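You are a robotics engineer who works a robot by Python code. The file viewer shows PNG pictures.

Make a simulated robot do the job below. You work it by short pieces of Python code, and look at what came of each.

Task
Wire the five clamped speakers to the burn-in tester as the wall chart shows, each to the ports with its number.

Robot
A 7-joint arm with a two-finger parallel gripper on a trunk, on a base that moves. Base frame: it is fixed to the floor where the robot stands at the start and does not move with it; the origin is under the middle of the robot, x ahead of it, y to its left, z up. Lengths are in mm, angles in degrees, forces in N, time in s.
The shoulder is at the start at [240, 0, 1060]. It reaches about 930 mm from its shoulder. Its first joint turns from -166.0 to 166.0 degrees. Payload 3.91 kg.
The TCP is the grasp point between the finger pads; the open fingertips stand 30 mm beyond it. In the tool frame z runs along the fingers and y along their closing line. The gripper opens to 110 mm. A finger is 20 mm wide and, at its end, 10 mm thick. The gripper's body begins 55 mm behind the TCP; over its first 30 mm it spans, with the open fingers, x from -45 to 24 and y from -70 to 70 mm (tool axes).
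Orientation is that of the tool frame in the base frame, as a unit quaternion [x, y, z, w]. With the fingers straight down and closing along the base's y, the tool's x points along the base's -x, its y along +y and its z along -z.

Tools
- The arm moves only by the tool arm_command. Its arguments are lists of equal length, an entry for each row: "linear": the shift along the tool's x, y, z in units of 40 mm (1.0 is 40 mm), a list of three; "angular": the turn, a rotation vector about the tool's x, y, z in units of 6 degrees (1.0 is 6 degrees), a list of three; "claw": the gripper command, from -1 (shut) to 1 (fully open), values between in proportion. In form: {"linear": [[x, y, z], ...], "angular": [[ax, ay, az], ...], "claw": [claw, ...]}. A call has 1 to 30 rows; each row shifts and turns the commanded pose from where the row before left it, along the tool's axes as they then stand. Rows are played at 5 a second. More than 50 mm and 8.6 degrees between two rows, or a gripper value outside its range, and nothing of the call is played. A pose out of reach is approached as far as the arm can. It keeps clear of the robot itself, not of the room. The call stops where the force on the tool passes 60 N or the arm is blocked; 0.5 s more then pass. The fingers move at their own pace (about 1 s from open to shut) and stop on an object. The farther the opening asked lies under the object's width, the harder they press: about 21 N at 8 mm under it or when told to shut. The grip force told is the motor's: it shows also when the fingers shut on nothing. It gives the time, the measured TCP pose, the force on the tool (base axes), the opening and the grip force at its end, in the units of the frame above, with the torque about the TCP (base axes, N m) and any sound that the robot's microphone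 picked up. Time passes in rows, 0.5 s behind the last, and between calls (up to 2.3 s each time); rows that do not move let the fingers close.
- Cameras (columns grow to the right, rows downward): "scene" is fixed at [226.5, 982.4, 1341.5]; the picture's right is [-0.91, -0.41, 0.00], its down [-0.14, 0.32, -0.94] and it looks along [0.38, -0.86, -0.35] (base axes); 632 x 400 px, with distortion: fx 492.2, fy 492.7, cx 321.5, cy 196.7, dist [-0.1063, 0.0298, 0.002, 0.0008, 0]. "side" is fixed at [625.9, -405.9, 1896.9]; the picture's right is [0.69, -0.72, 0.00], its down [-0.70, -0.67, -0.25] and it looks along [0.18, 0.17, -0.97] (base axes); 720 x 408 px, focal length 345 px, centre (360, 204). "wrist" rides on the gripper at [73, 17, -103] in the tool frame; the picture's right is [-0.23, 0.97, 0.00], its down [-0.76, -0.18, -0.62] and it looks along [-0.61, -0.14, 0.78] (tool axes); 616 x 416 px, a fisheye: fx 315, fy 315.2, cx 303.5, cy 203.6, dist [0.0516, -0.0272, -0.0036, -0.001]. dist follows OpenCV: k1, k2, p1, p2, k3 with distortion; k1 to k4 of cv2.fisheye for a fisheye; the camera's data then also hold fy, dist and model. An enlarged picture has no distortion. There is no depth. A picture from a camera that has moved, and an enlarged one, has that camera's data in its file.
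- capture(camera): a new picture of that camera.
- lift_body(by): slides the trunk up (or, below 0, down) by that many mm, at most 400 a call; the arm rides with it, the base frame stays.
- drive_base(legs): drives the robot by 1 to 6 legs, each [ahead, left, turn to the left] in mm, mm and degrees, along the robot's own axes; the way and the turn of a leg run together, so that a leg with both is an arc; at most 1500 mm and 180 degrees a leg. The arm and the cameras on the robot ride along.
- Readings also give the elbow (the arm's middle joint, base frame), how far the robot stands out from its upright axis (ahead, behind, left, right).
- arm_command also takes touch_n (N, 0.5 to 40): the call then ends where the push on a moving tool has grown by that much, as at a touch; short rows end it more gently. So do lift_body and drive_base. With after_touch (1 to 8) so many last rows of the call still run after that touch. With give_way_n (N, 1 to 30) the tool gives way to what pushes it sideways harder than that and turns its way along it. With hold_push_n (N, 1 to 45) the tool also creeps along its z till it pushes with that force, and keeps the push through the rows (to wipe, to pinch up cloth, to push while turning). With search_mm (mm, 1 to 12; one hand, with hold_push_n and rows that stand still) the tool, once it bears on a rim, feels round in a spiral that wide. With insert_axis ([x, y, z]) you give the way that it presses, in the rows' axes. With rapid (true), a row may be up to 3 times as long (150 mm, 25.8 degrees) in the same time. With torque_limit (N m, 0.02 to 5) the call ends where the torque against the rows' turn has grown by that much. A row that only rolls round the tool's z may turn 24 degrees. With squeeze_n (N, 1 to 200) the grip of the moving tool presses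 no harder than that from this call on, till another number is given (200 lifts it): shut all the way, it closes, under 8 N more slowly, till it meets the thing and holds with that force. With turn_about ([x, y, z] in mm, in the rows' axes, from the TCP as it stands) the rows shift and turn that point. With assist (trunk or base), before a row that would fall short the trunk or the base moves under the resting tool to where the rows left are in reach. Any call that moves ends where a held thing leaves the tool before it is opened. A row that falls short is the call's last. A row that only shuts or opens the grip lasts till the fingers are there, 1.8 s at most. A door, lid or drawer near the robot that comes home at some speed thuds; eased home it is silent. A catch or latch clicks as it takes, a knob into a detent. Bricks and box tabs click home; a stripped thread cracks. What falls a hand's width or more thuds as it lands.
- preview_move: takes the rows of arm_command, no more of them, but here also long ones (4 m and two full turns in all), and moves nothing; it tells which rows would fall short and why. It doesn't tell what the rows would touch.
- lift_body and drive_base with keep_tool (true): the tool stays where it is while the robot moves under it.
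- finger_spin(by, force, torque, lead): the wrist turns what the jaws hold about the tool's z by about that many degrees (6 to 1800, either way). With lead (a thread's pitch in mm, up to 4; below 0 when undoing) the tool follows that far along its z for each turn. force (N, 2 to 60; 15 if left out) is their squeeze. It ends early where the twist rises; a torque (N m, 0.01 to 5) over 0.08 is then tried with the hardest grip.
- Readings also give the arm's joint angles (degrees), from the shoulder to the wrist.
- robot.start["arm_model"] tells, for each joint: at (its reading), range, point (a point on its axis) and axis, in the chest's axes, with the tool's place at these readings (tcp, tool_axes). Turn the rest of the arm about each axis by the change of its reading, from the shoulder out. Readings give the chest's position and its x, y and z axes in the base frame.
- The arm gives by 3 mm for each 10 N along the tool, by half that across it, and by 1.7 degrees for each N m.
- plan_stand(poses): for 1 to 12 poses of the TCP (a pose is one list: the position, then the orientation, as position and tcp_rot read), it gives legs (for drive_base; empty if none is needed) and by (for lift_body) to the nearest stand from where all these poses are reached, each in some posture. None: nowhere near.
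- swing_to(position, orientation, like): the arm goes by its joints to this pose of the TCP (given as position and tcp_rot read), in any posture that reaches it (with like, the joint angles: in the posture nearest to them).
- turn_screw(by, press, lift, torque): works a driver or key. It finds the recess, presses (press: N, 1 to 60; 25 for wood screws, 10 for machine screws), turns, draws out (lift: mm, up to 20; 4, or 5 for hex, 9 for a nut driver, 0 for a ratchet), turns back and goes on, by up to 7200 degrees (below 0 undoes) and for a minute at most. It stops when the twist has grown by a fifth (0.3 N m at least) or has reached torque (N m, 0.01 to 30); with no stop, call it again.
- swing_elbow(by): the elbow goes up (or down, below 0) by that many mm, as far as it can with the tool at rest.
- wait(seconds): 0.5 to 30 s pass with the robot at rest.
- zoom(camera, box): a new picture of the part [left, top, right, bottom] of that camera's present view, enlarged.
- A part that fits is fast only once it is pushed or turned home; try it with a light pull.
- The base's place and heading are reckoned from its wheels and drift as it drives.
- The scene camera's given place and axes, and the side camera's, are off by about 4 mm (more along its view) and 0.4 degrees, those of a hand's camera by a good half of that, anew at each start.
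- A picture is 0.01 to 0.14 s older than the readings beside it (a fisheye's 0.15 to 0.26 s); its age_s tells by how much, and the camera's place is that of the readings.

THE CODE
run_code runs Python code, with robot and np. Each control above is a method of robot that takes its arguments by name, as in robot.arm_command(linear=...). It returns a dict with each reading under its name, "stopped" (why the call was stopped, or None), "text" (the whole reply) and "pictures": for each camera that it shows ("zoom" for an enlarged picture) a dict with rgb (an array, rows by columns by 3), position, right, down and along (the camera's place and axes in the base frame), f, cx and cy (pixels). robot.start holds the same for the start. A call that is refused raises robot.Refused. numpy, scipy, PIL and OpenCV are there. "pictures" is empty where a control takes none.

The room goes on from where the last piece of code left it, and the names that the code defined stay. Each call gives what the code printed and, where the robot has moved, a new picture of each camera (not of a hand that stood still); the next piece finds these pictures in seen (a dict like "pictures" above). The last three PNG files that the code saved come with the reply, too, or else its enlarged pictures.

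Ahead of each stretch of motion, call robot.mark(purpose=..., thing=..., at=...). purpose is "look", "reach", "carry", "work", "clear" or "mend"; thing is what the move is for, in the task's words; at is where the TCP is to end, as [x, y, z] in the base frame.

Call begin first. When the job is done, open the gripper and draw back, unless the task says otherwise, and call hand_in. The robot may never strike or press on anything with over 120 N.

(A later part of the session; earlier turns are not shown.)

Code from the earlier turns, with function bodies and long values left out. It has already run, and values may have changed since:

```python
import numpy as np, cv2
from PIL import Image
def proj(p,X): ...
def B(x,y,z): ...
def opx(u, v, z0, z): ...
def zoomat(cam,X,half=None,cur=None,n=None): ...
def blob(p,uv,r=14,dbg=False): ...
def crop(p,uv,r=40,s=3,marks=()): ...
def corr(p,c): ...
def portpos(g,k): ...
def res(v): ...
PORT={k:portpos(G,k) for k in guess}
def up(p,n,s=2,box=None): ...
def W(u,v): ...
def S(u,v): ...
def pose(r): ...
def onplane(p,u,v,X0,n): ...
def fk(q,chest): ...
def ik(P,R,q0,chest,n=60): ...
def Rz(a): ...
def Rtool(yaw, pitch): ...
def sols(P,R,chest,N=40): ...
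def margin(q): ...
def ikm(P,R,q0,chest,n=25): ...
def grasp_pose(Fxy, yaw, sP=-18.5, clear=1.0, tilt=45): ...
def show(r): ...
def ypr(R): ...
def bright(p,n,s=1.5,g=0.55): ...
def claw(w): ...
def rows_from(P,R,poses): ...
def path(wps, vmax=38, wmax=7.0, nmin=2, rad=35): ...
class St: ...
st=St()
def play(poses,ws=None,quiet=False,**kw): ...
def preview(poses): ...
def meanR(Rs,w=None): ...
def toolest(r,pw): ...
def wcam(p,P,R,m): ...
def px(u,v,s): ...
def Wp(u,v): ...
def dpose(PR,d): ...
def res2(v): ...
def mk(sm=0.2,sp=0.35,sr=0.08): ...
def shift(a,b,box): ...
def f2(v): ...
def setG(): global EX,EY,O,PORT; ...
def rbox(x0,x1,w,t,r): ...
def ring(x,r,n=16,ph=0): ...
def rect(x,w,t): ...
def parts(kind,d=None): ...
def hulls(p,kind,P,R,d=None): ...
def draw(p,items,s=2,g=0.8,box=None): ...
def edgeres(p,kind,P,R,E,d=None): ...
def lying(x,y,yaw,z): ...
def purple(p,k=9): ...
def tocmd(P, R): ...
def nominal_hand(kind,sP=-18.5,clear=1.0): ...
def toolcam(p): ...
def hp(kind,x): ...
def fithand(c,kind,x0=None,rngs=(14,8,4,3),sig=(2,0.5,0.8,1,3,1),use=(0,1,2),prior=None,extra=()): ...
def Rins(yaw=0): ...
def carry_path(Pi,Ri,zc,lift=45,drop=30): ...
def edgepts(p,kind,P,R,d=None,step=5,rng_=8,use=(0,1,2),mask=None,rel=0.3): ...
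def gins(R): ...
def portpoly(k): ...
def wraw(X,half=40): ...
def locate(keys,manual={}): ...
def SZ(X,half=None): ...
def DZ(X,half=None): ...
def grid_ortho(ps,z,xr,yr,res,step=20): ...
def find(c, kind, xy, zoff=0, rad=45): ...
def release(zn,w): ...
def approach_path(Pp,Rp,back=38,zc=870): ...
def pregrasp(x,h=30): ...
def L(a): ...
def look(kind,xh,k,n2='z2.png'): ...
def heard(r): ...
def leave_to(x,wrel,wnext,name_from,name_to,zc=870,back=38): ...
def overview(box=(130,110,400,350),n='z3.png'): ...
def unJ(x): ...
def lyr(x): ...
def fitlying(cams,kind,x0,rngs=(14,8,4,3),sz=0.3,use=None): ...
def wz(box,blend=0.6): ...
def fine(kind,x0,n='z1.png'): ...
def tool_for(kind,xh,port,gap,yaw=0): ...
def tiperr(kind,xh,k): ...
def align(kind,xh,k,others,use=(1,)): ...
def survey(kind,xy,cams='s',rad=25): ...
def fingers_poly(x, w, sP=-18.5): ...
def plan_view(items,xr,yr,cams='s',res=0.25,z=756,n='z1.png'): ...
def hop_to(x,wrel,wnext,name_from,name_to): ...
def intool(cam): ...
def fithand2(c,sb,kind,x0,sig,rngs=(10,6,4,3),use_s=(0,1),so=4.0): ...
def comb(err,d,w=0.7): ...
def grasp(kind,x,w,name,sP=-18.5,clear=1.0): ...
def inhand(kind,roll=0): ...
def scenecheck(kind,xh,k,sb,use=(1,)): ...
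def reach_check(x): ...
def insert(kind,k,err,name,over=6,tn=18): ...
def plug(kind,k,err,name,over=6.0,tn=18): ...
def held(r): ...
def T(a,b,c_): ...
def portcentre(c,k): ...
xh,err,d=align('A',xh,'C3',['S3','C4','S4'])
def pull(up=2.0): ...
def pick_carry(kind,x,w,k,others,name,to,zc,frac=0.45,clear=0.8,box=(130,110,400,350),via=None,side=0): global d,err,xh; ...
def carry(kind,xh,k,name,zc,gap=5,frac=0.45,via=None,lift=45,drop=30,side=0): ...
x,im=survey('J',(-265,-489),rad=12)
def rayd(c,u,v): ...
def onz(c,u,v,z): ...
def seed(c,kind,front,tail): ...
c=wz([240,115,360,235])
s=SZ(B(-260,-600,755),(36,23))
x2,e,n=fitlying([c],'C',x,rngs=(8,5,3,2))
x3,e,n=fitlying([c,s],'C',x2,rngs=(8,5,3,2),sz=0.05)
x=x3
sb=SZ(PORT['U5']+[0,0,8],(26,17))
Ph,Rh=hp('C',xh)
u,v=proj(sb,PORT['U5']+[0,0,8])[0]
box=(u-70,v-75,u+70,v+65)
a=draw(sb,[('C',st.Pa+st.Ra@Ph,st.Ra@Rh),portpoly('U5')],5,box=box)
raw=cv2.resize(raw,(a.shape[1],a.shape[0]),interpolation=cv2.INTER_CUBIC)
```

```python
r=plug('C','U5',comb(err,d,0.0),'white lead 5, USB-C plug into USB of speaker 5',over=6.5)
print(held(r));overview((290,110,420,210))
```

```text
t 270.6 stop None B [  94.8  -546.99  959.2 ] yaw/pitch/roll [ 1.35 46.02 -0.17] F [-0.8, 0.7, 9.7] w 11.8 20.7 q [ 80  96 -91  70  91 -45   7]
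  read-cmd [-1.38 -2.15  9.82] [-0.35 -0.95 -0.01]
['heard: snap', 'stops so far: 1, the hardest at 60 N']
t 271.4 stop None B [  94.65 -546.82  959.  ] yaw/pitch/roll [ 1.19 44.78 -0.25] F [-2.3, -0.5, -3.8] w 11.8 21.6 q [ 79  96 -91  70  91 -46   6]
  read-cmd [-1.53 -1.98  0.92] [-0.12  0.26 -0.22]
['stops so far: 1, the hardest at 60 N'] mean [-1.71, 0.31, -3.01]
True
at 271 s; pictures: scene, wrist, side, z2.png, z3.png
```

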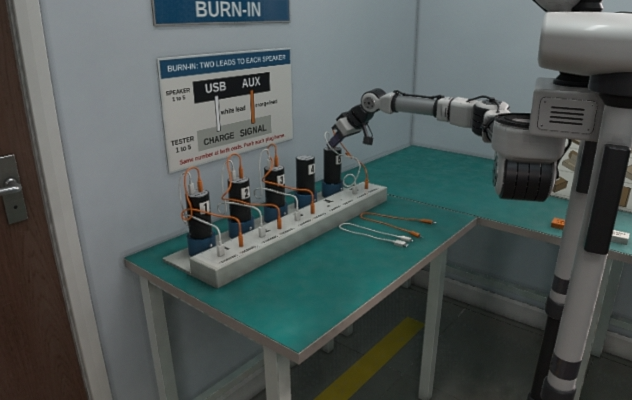

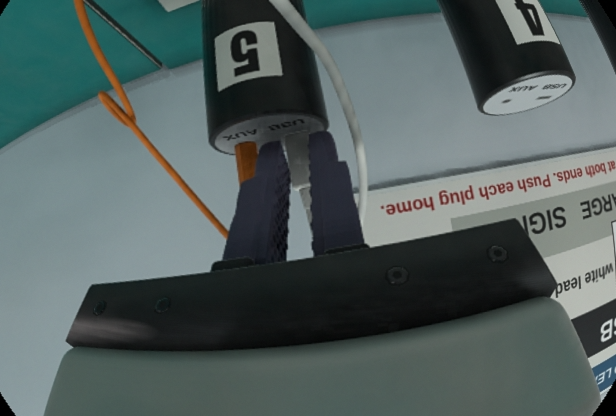

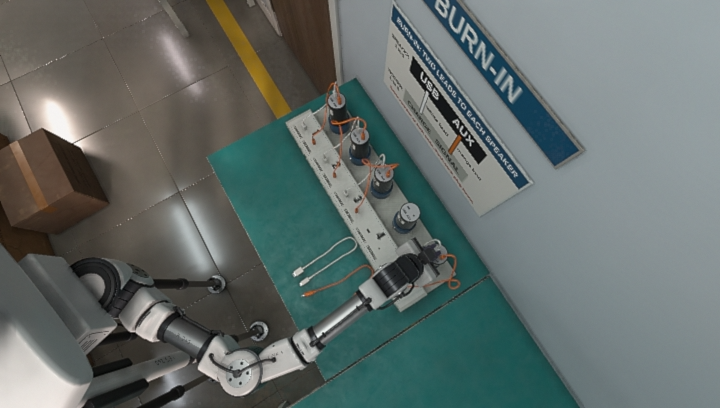

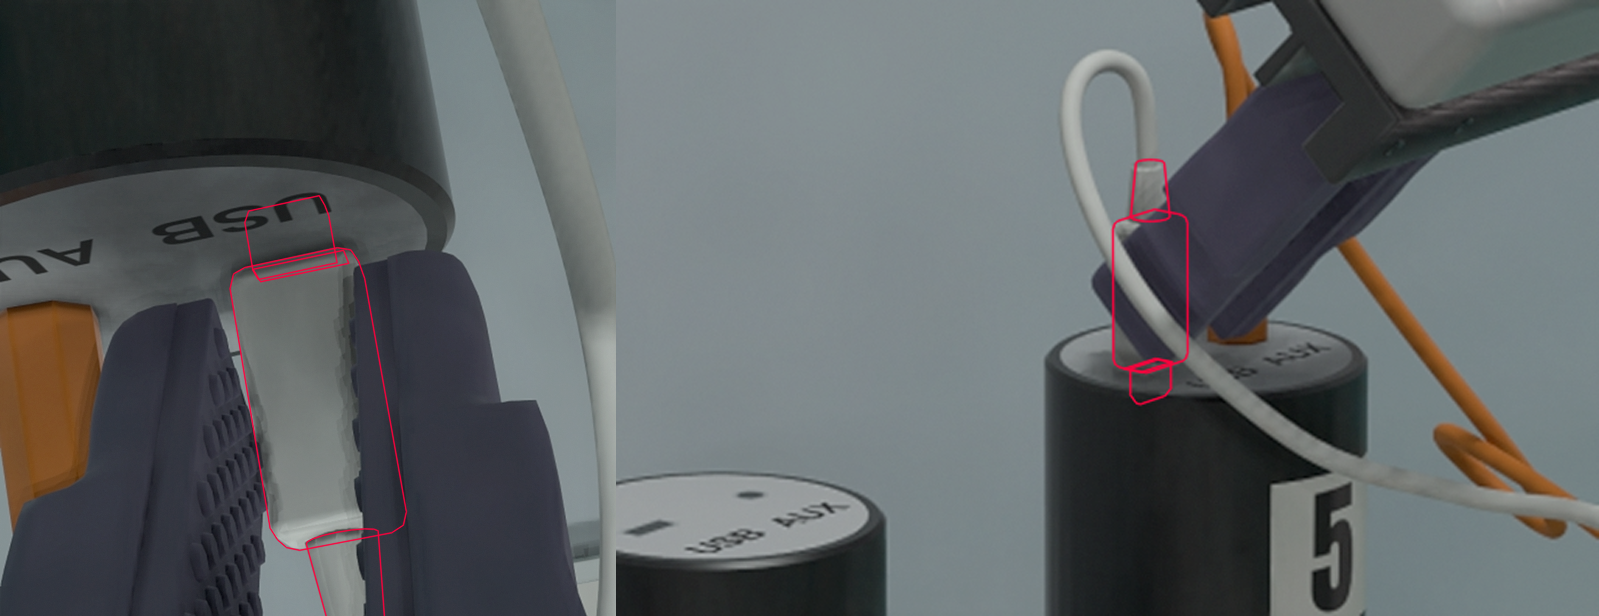

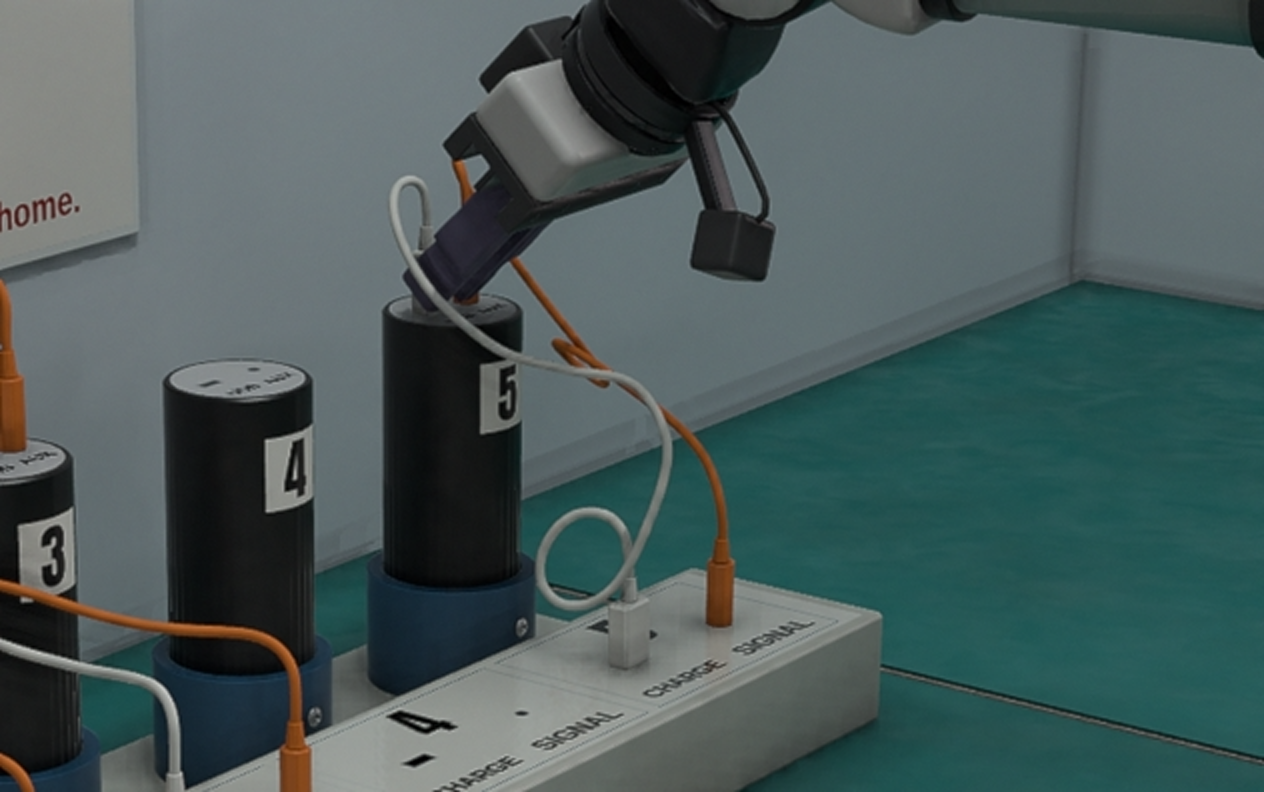

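```python
x,im=survey('J',(-265,-455),rad=14);Image.fromarray(im).save('z2.png')
if abs(x[0]+279)<5 and abs(x[1]+452)<6:
    r=leave_to(x,17.5,22,'white lead 5, USB-C plug','orange lead 4, first plug',zc=965)
    if r is not None:
        x=fine('J',x);overview((270,110,470,270))
```

```text
Traceback (most recent call last):
  File "code103", line 1, in <module>
    x,im=survey('J',(-265,-455),rad=14);Image.fromarray(im).save('z2.png')
         ~~~~~~^^^^^^^^^^^^^^^^^^^^^^^^
  File "code44", line 6, in survey
    x0=find(cs[0],kind,np.array(xy,float),rad=rad)
  File "code30", line 23, in find
    X=best[1];sco=[];teal=(rgb[...,1]>1.3*rgb[...,0])
      ~~~~^^^
TypeError: 'NoneType' object is not subscriptable
at 271 s; pictures: 762_zoom.png
```

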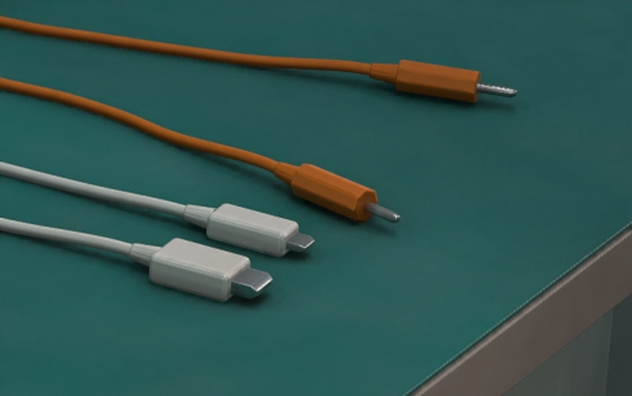

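```python
s=SZ(B(-265,-455,755),(36,23))
F={}
for nm,kind,fr,tl in [('o4L','J',(366,205),(275,169)),('o4R','J',(478,87),(371,70)),('w4C','C',(292,239),(186,212)),('w4A','A',(240,279),(132,251))]:
    F[nm],e,n=fitlying([s],kind,seed(s,kind,fr,tl),rngs=(8,5,3,2),sz=0.05);print(nm,F[nm],round(e,2),n)
Image.fromarray(draw(s,[(k[2] if k[0]=='w' else 'J',*lyr(v)) for k,v in F.items()],2)).save('z2.png')
x=F['o4L']
if abs(x[0]+278)<6 and abs(x[1]+452)<8 and abs(x[2]+12)<12:
    r=leave_to(x,17.5,22,'white lead 5, USB-C plug','orange lead 4, first plug',zc=965)
    if r is not None:
        x=fine('J',x);overview((270,110,470,270))
```

```text
o4L [-275.89 -452.32  -11.73  755.74  -22.7 ] 0.11 67
o4R [-260.08 -561.72    7.19  755.74    0.  ] 0.55 43
w4C [-269.44 -414.02    1.35  754.5    11.89] 0.43 74
w4A [-271.38 -376.45    1.73  755.      8.14] 0.58 83
released 18.1 [-0.5, -0.5, -0.6] ['stops so far: 1, the hardest at 60 N']
t 277.0 stop None B [-242.84 -459.38  808.3 ] yaw/pitch/roll [-12.17 -44.62  -0.43] F [0.6, 0.0, -0.2] w 21.9 0.1 q [  82   98 -114   89  121 -106   29]
  read-cmd [ 1.09 -0.42 -0.98] [-0.44 -0.2  -0.14]
['stops so far: 1, the hardest at 60 N']
fine [-275.98 -451.41  -12.26  755.74  -22.16] 0.24 209 moved [-0.09  0.91 -0.53]
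at 277 s; pictures: scene, wrist, side, z2.png, z1.png, z3.png
```

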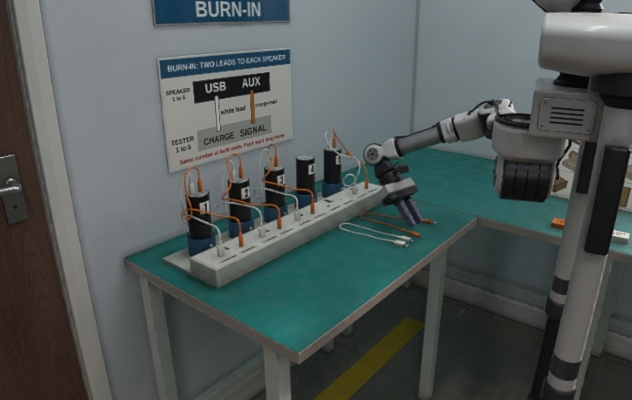

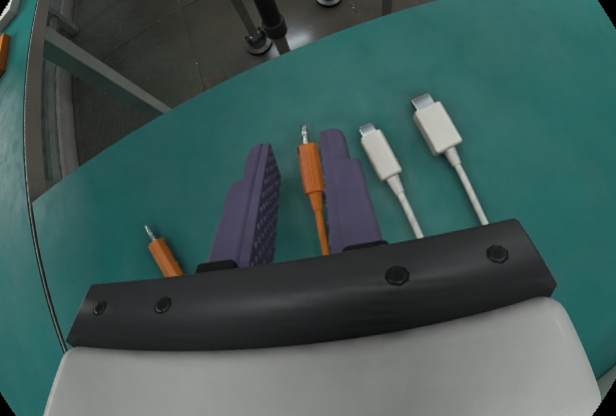

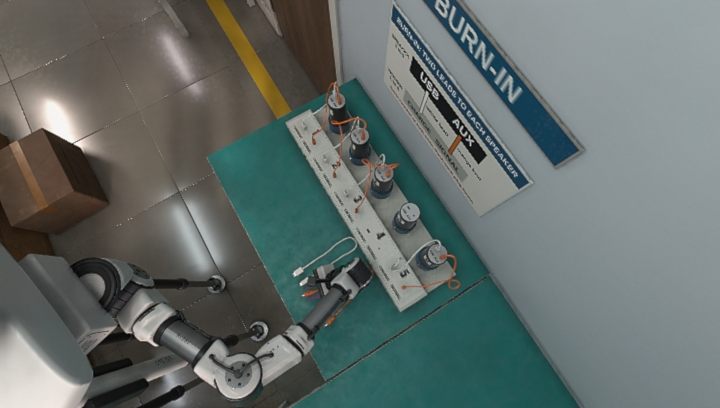

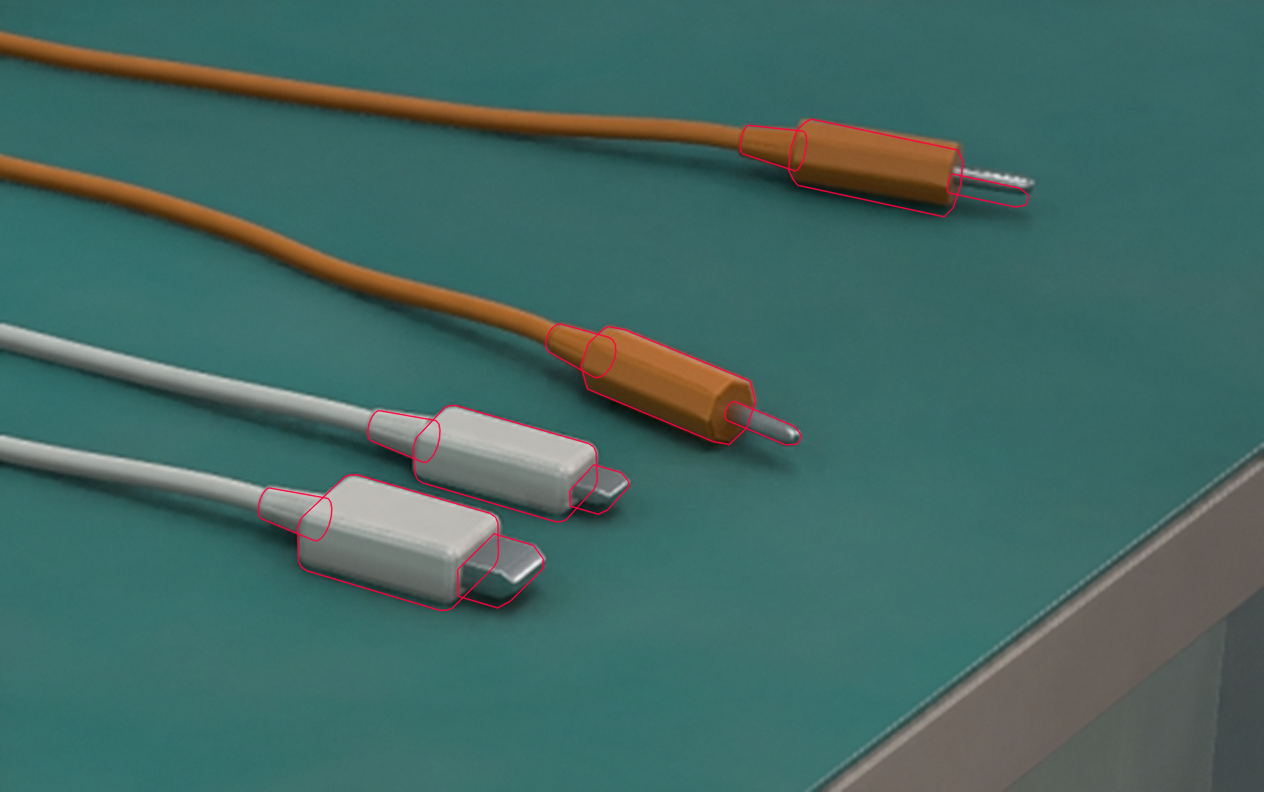

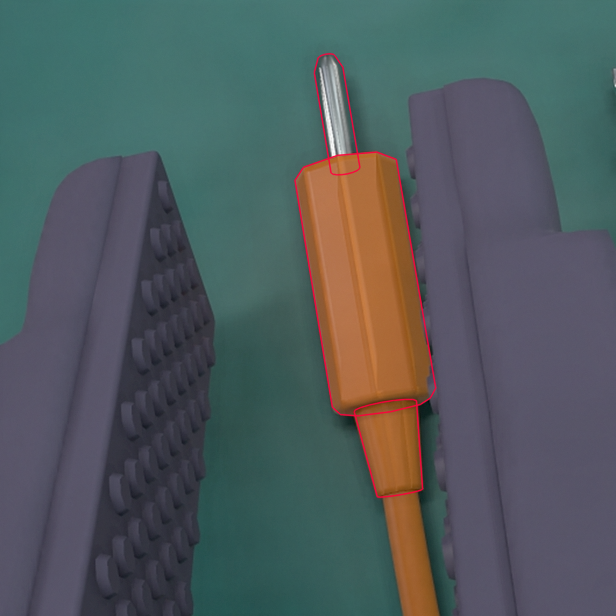

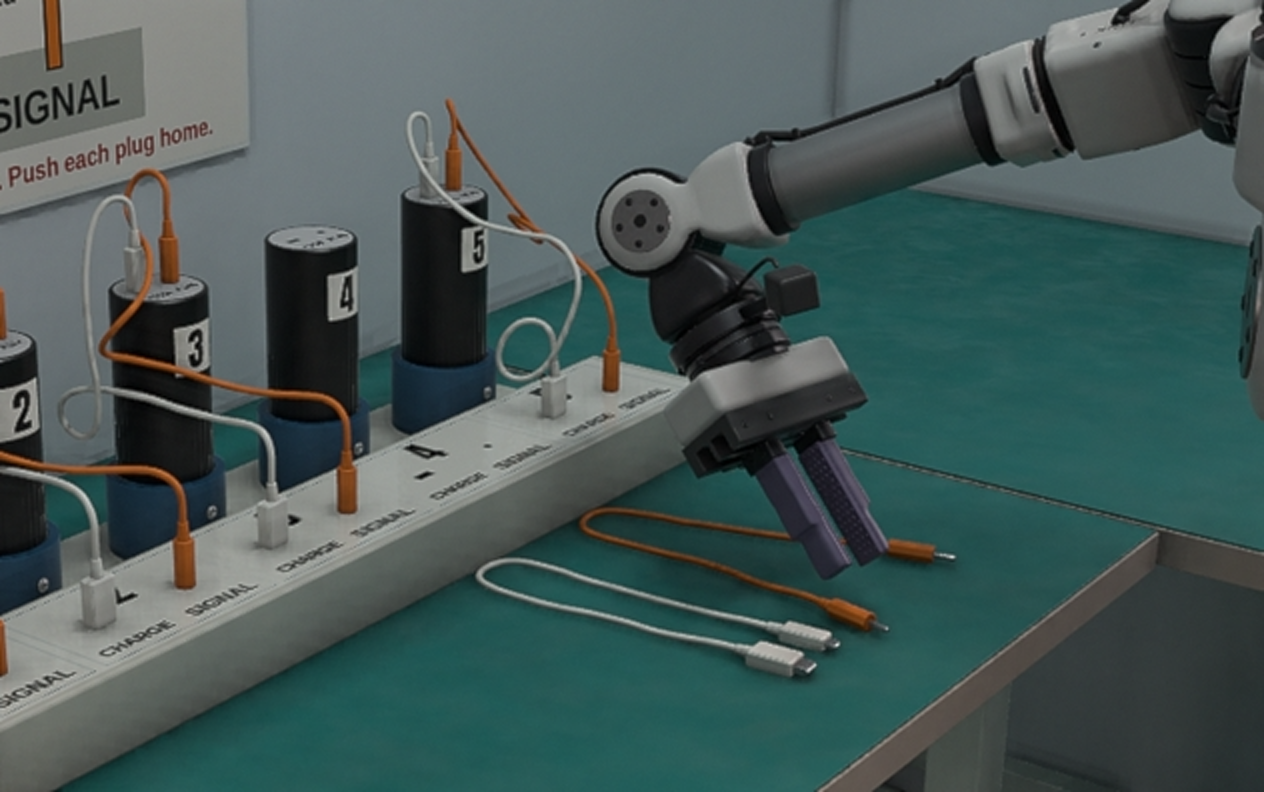

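```python
pick_carry('J',x,22,'S4',['C4'],'orange lead 4, first plug','SIGNAL 4',zc=892,clear=0.5,box=(270,110,470,270),via=6)
```

```text
move [ -1.25   1.07 -30.14]
t 279.6 stop None B [-243.9  -458.11  779.9 ] yaw/pitch/roll [-12.34 -45.2    0.26] F [0.2, -0.4, -0.6] w 10.2 21.1 q [  81   95 -116   87  119 -104   28]
  read-cmd [ 1.28 -0.22  0.75] [-0.12 -0.06 -0.44]
inhand [  0.14  -0.17  -0.39 -23.14   0.12  -0.94] 0.34 208 | two cams [  0.12  -0.19  -0.36 -23.59   0.27  -0.94  -1.31  -2.19] 0.37 [207, 63] | plug [-276.15 -450.34  755.58] tool [-12.3  -45.19   0.24]
t 283.7 stop None B [ -22.77 -453.55  851.9 ] yaw/pitch/roll [ 0.3  45.14 -0.84] F [0.2, 0.5, -0.6] w 10.2 20.4 q [  94   92 -101  107   58  -42   45]
  read-cmd [ 1.29 -0.76  0.47] [-0.19 -0.12 -0.3 ]
['stops so far: 1, the hardest at 60 N']
S4 area 1.08 dpx [7.39 6.53]
C4 area 0.99 dpx [6.09 7.1 ]
pose corr [-0.25 -0.36 -0.43] [-0.03  0.02  0.01] res [-0.   0.  -0.  -0.1]
inhand now [  0.05  -0.29  -0.32 -21.6    0.17  -1.05] 0.27 195
tip err [ 1.55 -0.73  4.72] lean ex,ey / yaw [ 0.12  0.41 21.28]
scene: port px [-0.76  0.49] area 0.98 depth shift along wrist ray [-0.92] 28
at 284 s; pictures: scene, wrist, side, z2.png, z1.png, z3.png
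```

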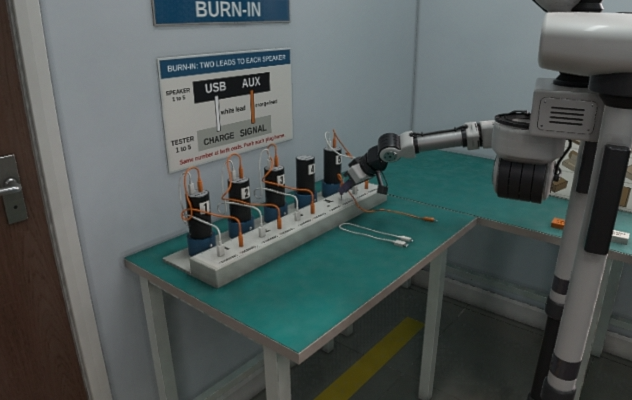

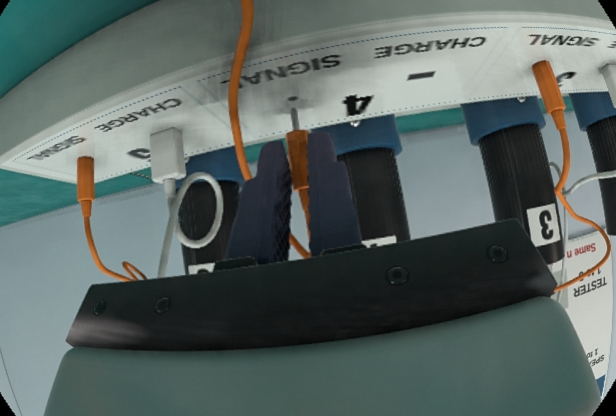

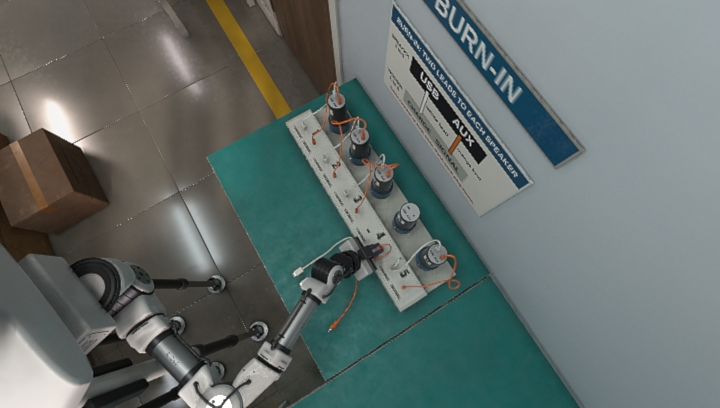

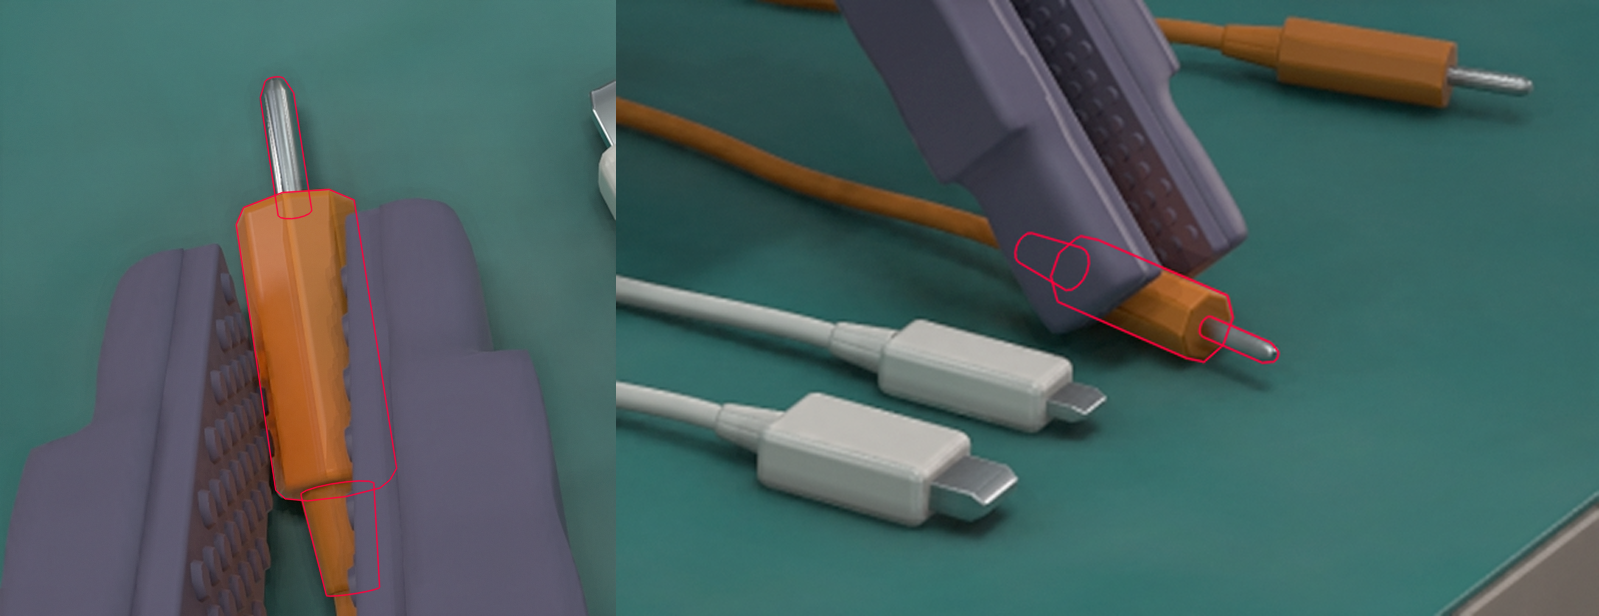

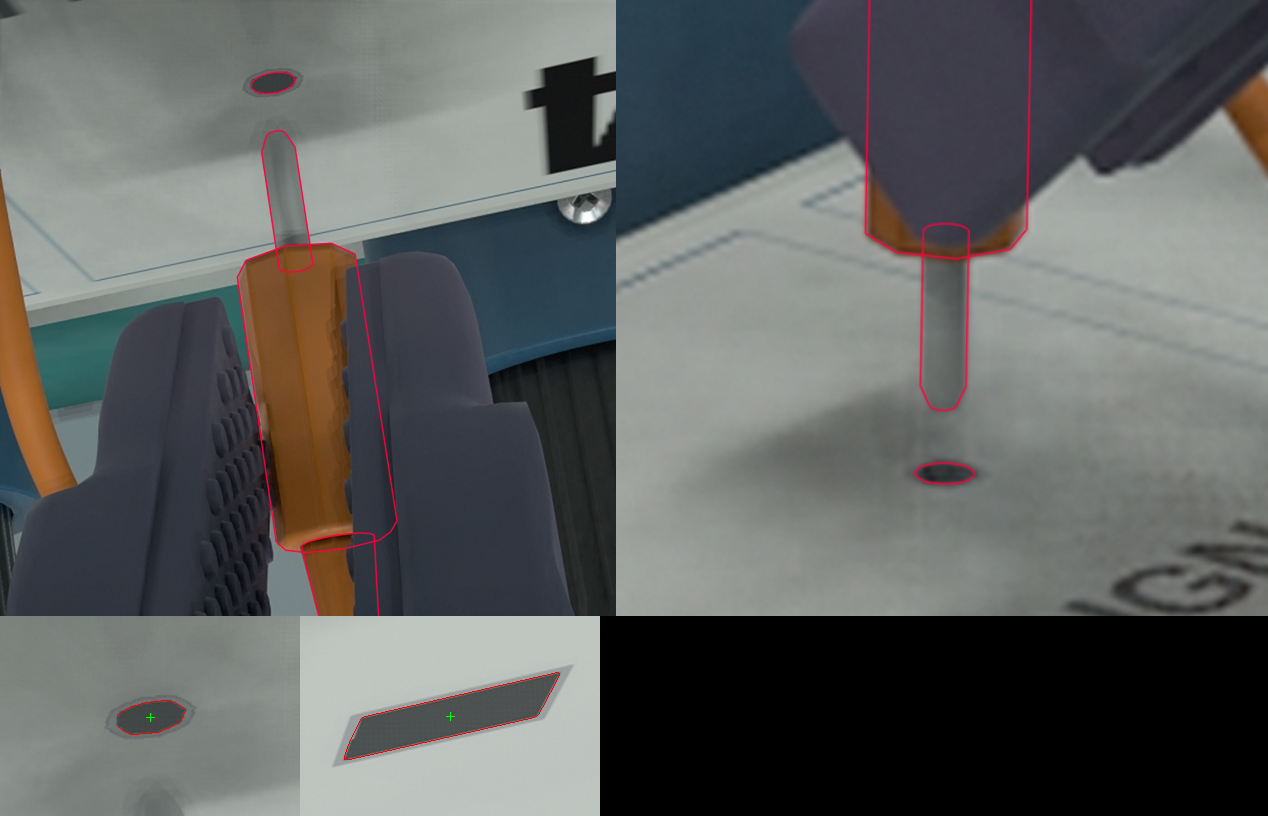

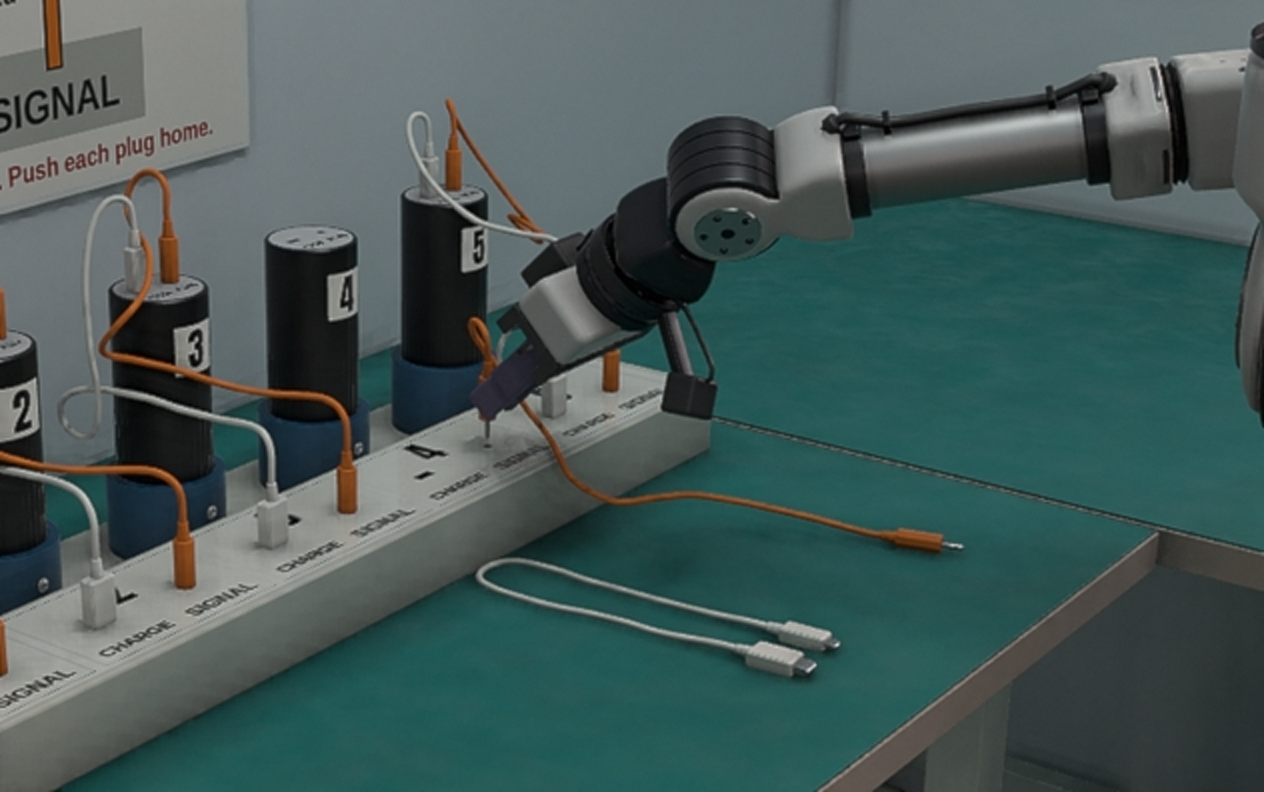

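```python
r=plug('J','S4',comb(err,d,0.65),'orange lead 4, first plug into SIGNAL 4')
print(held(r))
s=SZ(B(-250,-580,755),(36,23));Image.fromarray(s['rgb']).save('z1.png')
```

```text
t 286.2 stop None B [ -23.93 -451.47  831.7 ] yaw/pitch/roll [ 0.36 45.67 -1.05] F [0.1, 0.4, 8.3] w 10.2 21.0 q [  94   90 -103  107   54  -41   46]
  read-cmd [1.12 0.65 4.91] [-0.47 -0.6  -0.38]
['heard: snap', 'stops so far: 1, the hardest at 60 N']
t 287.1 stop None B [ -22.73 -452.92  832.6 ] yaw/pitch/roll [ 0.1  44.91 -0.66] F [1.9, 0.6, -9.0] w 10.2 21.4 q [  94   91 -102  107   56  -41   46]
  read-cmd [ 2.33 -0.79 -2.39] [-0.02  0.07 -0.37]
['stops so far: 1, the hardest at 60 N'] mean [2.14, 0.09, -7.12]
True
at 287 s; pictures: scene, wrist, side, z2.png, z1.png
```

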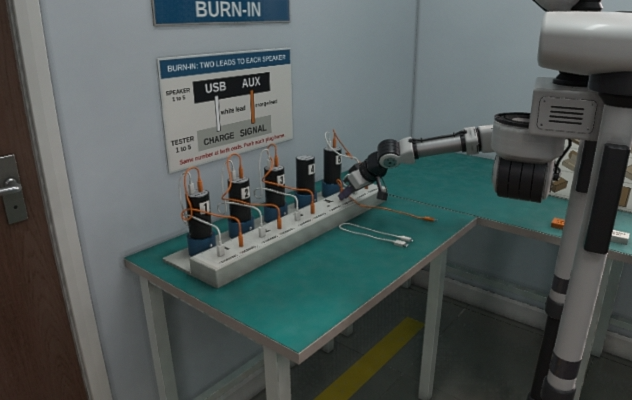

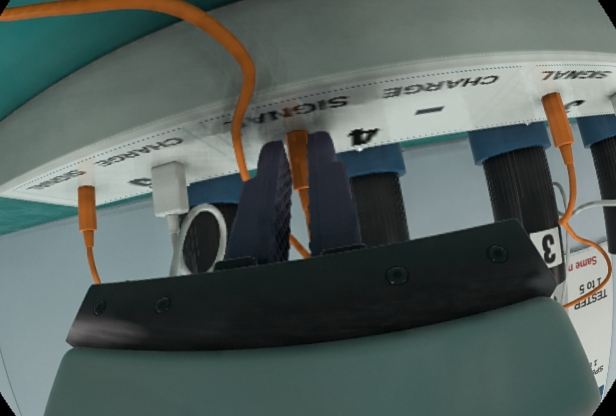

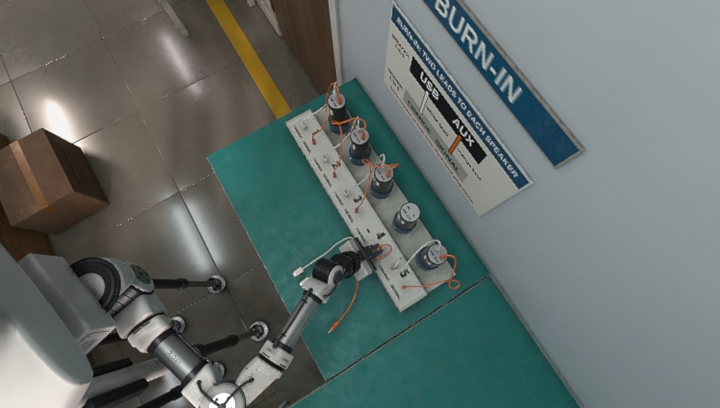

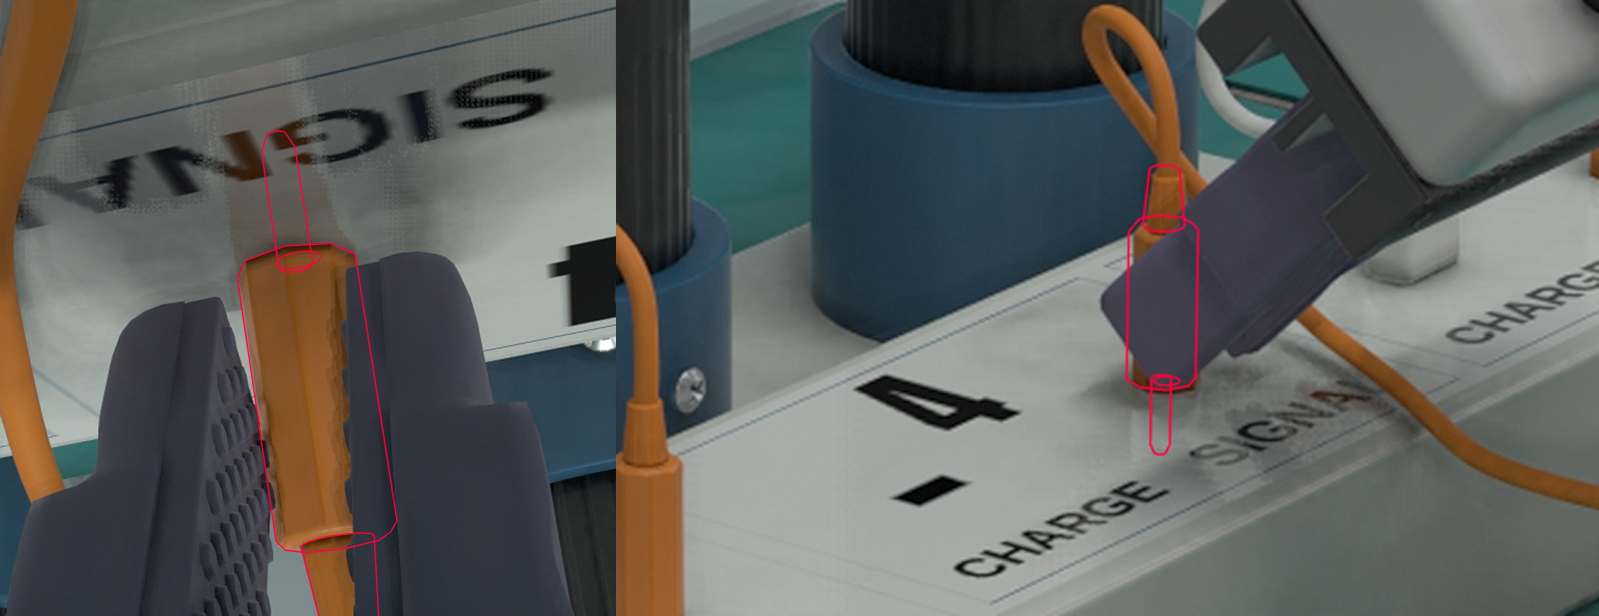

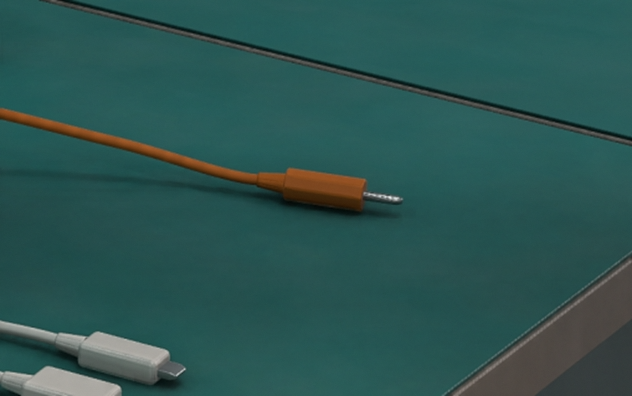

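```python
x,e,n=fitlying([s],'J',seed(s,'J',(364,195),(258,179)),rngs=(8,5,3,2),sz=0.05);print(x,e,n)
dz=DZ(B(x[0]+12,x[1],755));x2,e2,n2=fitlying([s,dz],'J',x,rngs=(8,5,3,2),sz=0.05);print(x2,e2,n2)
Image.fromarray(np.hstack([cv2.resize(draw(k,[('J',*lyr(x2))],2),(790,495)) for k in (s,dz)])).save('z2.png')
if e2<0.6 and np.abs(x2[:3]-x[:3]).max()<6:
    r=leave_to(x2,20,23,'orange lead 4, first plug','orange lead 4, second plug',zc=880)
    if r is not None:
        x=fine('J',x2);overview((270,110,470,270))
```

```text
[-254.3  -586.2    15.62  755.74   12.08] 0.12842150229519378 61
[-254.9  -585.38   15.3   755.77    6.4 ] 0.5323464297778813 109
released 20.2 [-0.5, 0.2, -0.4] ['stops so far: 1, the hardest at 60 N']
t 292.1 stop None B [-221.31 -574.91  809.  ] yaw/pitch/roll [ 14.72 -44.67  -0.39] F [-0.7, 0.7, -0.2] w 23.2 0.1 q [  78  102 -122   78  104 -106   -7]
  read-cmd [ 2.11  1.86 -0.28] [-0.27 -0.33 -0.31]
['stops so far: 1, the hardest at 60 N']
fine [-254.18 -585.23   15.51  755.76   10.1 ] 0.19 246 moved [0.72 0.15 0.21]
at 292 s; pictures: scene, wrist, side, z2.png, z1.png, z3.png
```

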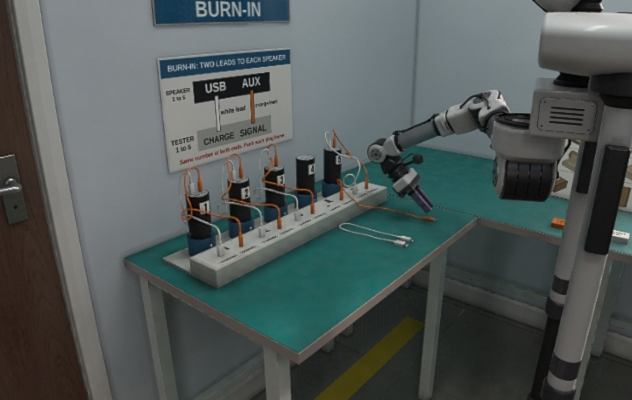

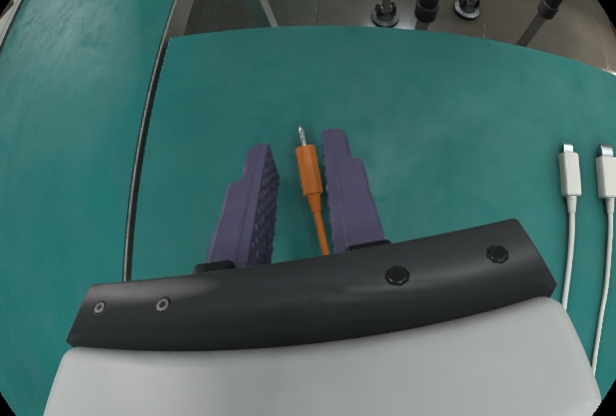

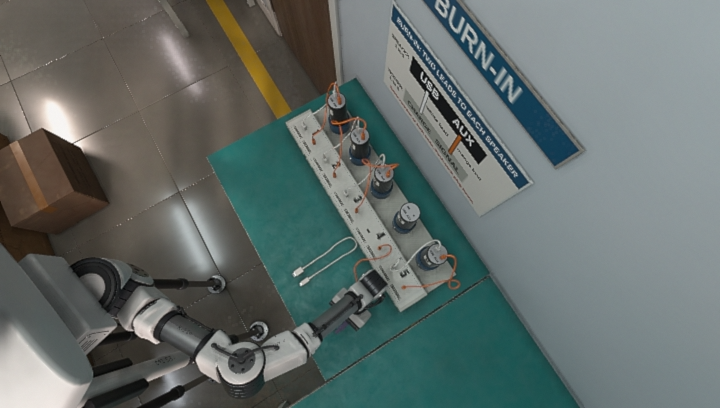

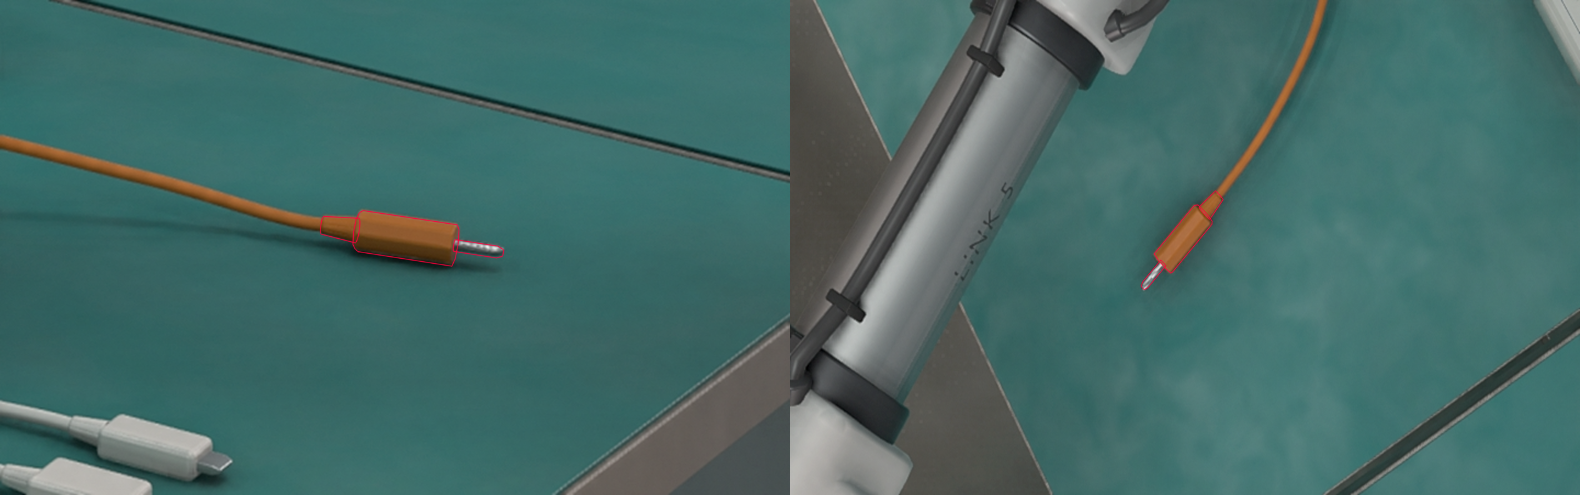

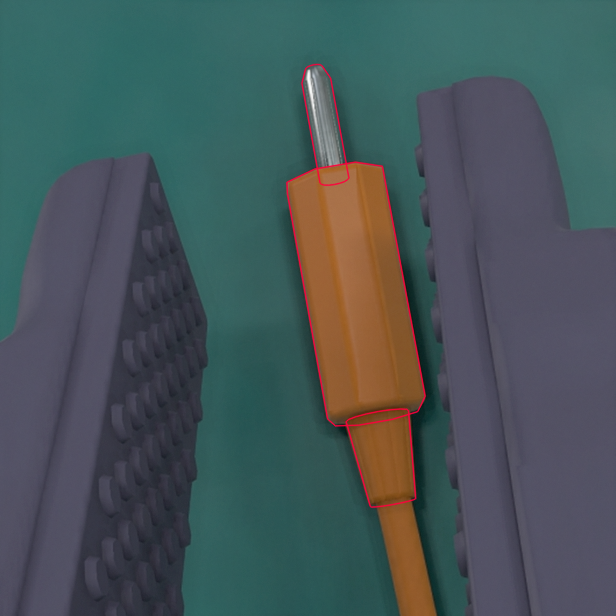

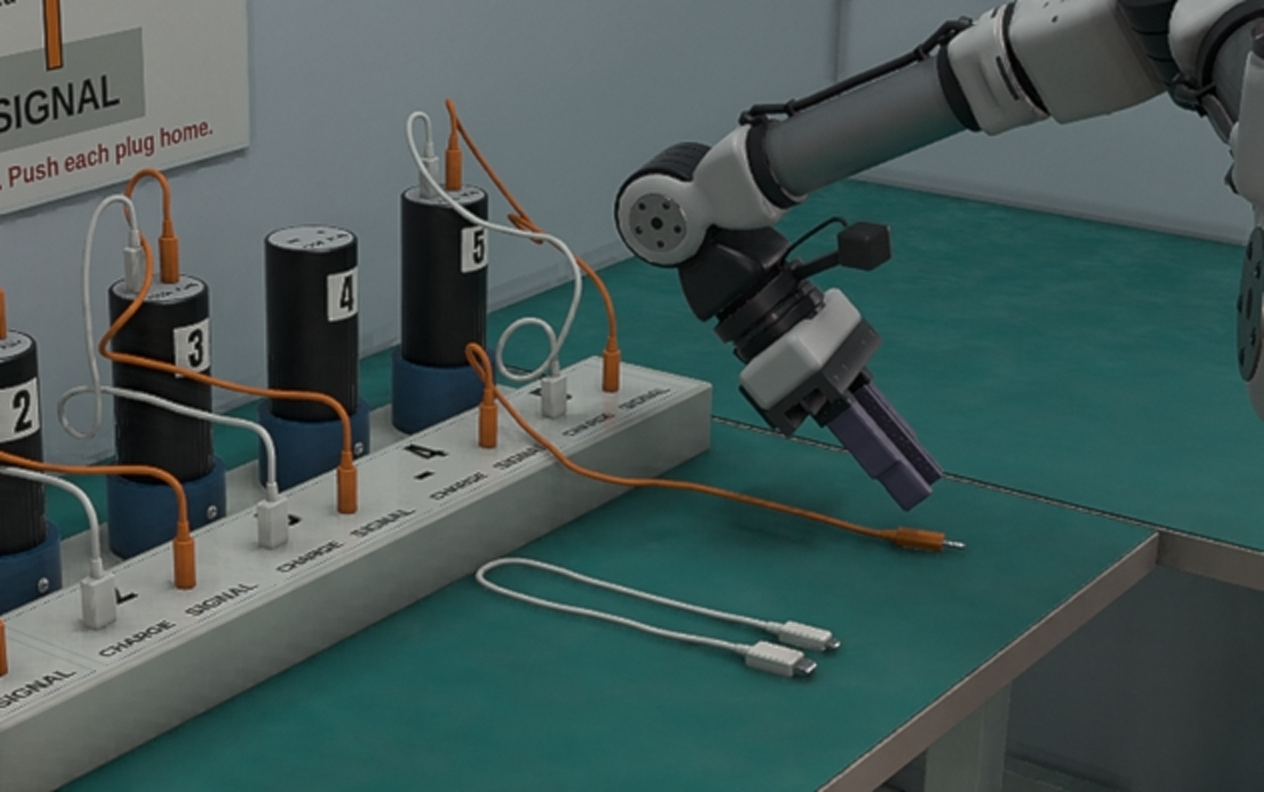

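```python
pick_carry('J',x,23,'A4',['U4'],'orange lead 4, second plug','AUX of speaker 4',zc=968,frac=0.36,clear=0.5,box=(260,100,460,260),via=84)
```

```text
move [ -0.39  -0.45 -30.06]
t 295.0 stop None B [-222.36 -576.42  778.5 ] yaw/pitch/roll [ 15.74 -44.92   0.28] F [0.0, 0.9, -0.4] w 10.7 21.3 q [  76   99 -124   76  103 -104   -8]
  read-cmd [ 1.45  0.79 -0.73] [-0.18 -0.38 -0.18]
inhand [ 1.04  0.18 -0.18  1.26  0.06  0.11] 0.46 209 | two cams [  0.99   0.17  -0.08 -28.22   0.68   0.3   -0.37  -4.29] 0.39 [213, 70] | plug [-254.76 -586.36  754.92] tool [ 15.76 -44.93   0.22]
t 299.3 stop None B [  97.14 -434.9   979.  ] yaw/pitch/roll [-0.36 45.23 -0.18] F [-1.2, 0.0, 0.1] w 10.6 20.9 q [ 76  99 -90  83  78 -50  30]
  read-cmd [-0.49 -1.51  1.99] [-0.25 -0.24 -0.49]
['stops so far: 1, the hardest at 60 N']
A4 area 1.03 dpx [-2.69  2.58]
U4 area 0.82 dpx [5.11 0.89]
pose corr [ 1.52 -0.08 -0.92] [-0.01 -0.03 -0.01] res [ 1.5 -0.4 -1.5  0.3]
inhand now [0.91 0.19 0.1  4.6  0.03 0.23] 0.18 175
tip err [ 1.49 -2.81  5.32] lean ex,ey / yaw [ 0.3  -0.37 -5.09]
scene: port px [ 5.58 -1.84] area 8.38 depth shift along wrist ray [-0.31] 30
at 299 s; pictures: scene, wrist, side, z2.png, z1.png, z3.png
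```

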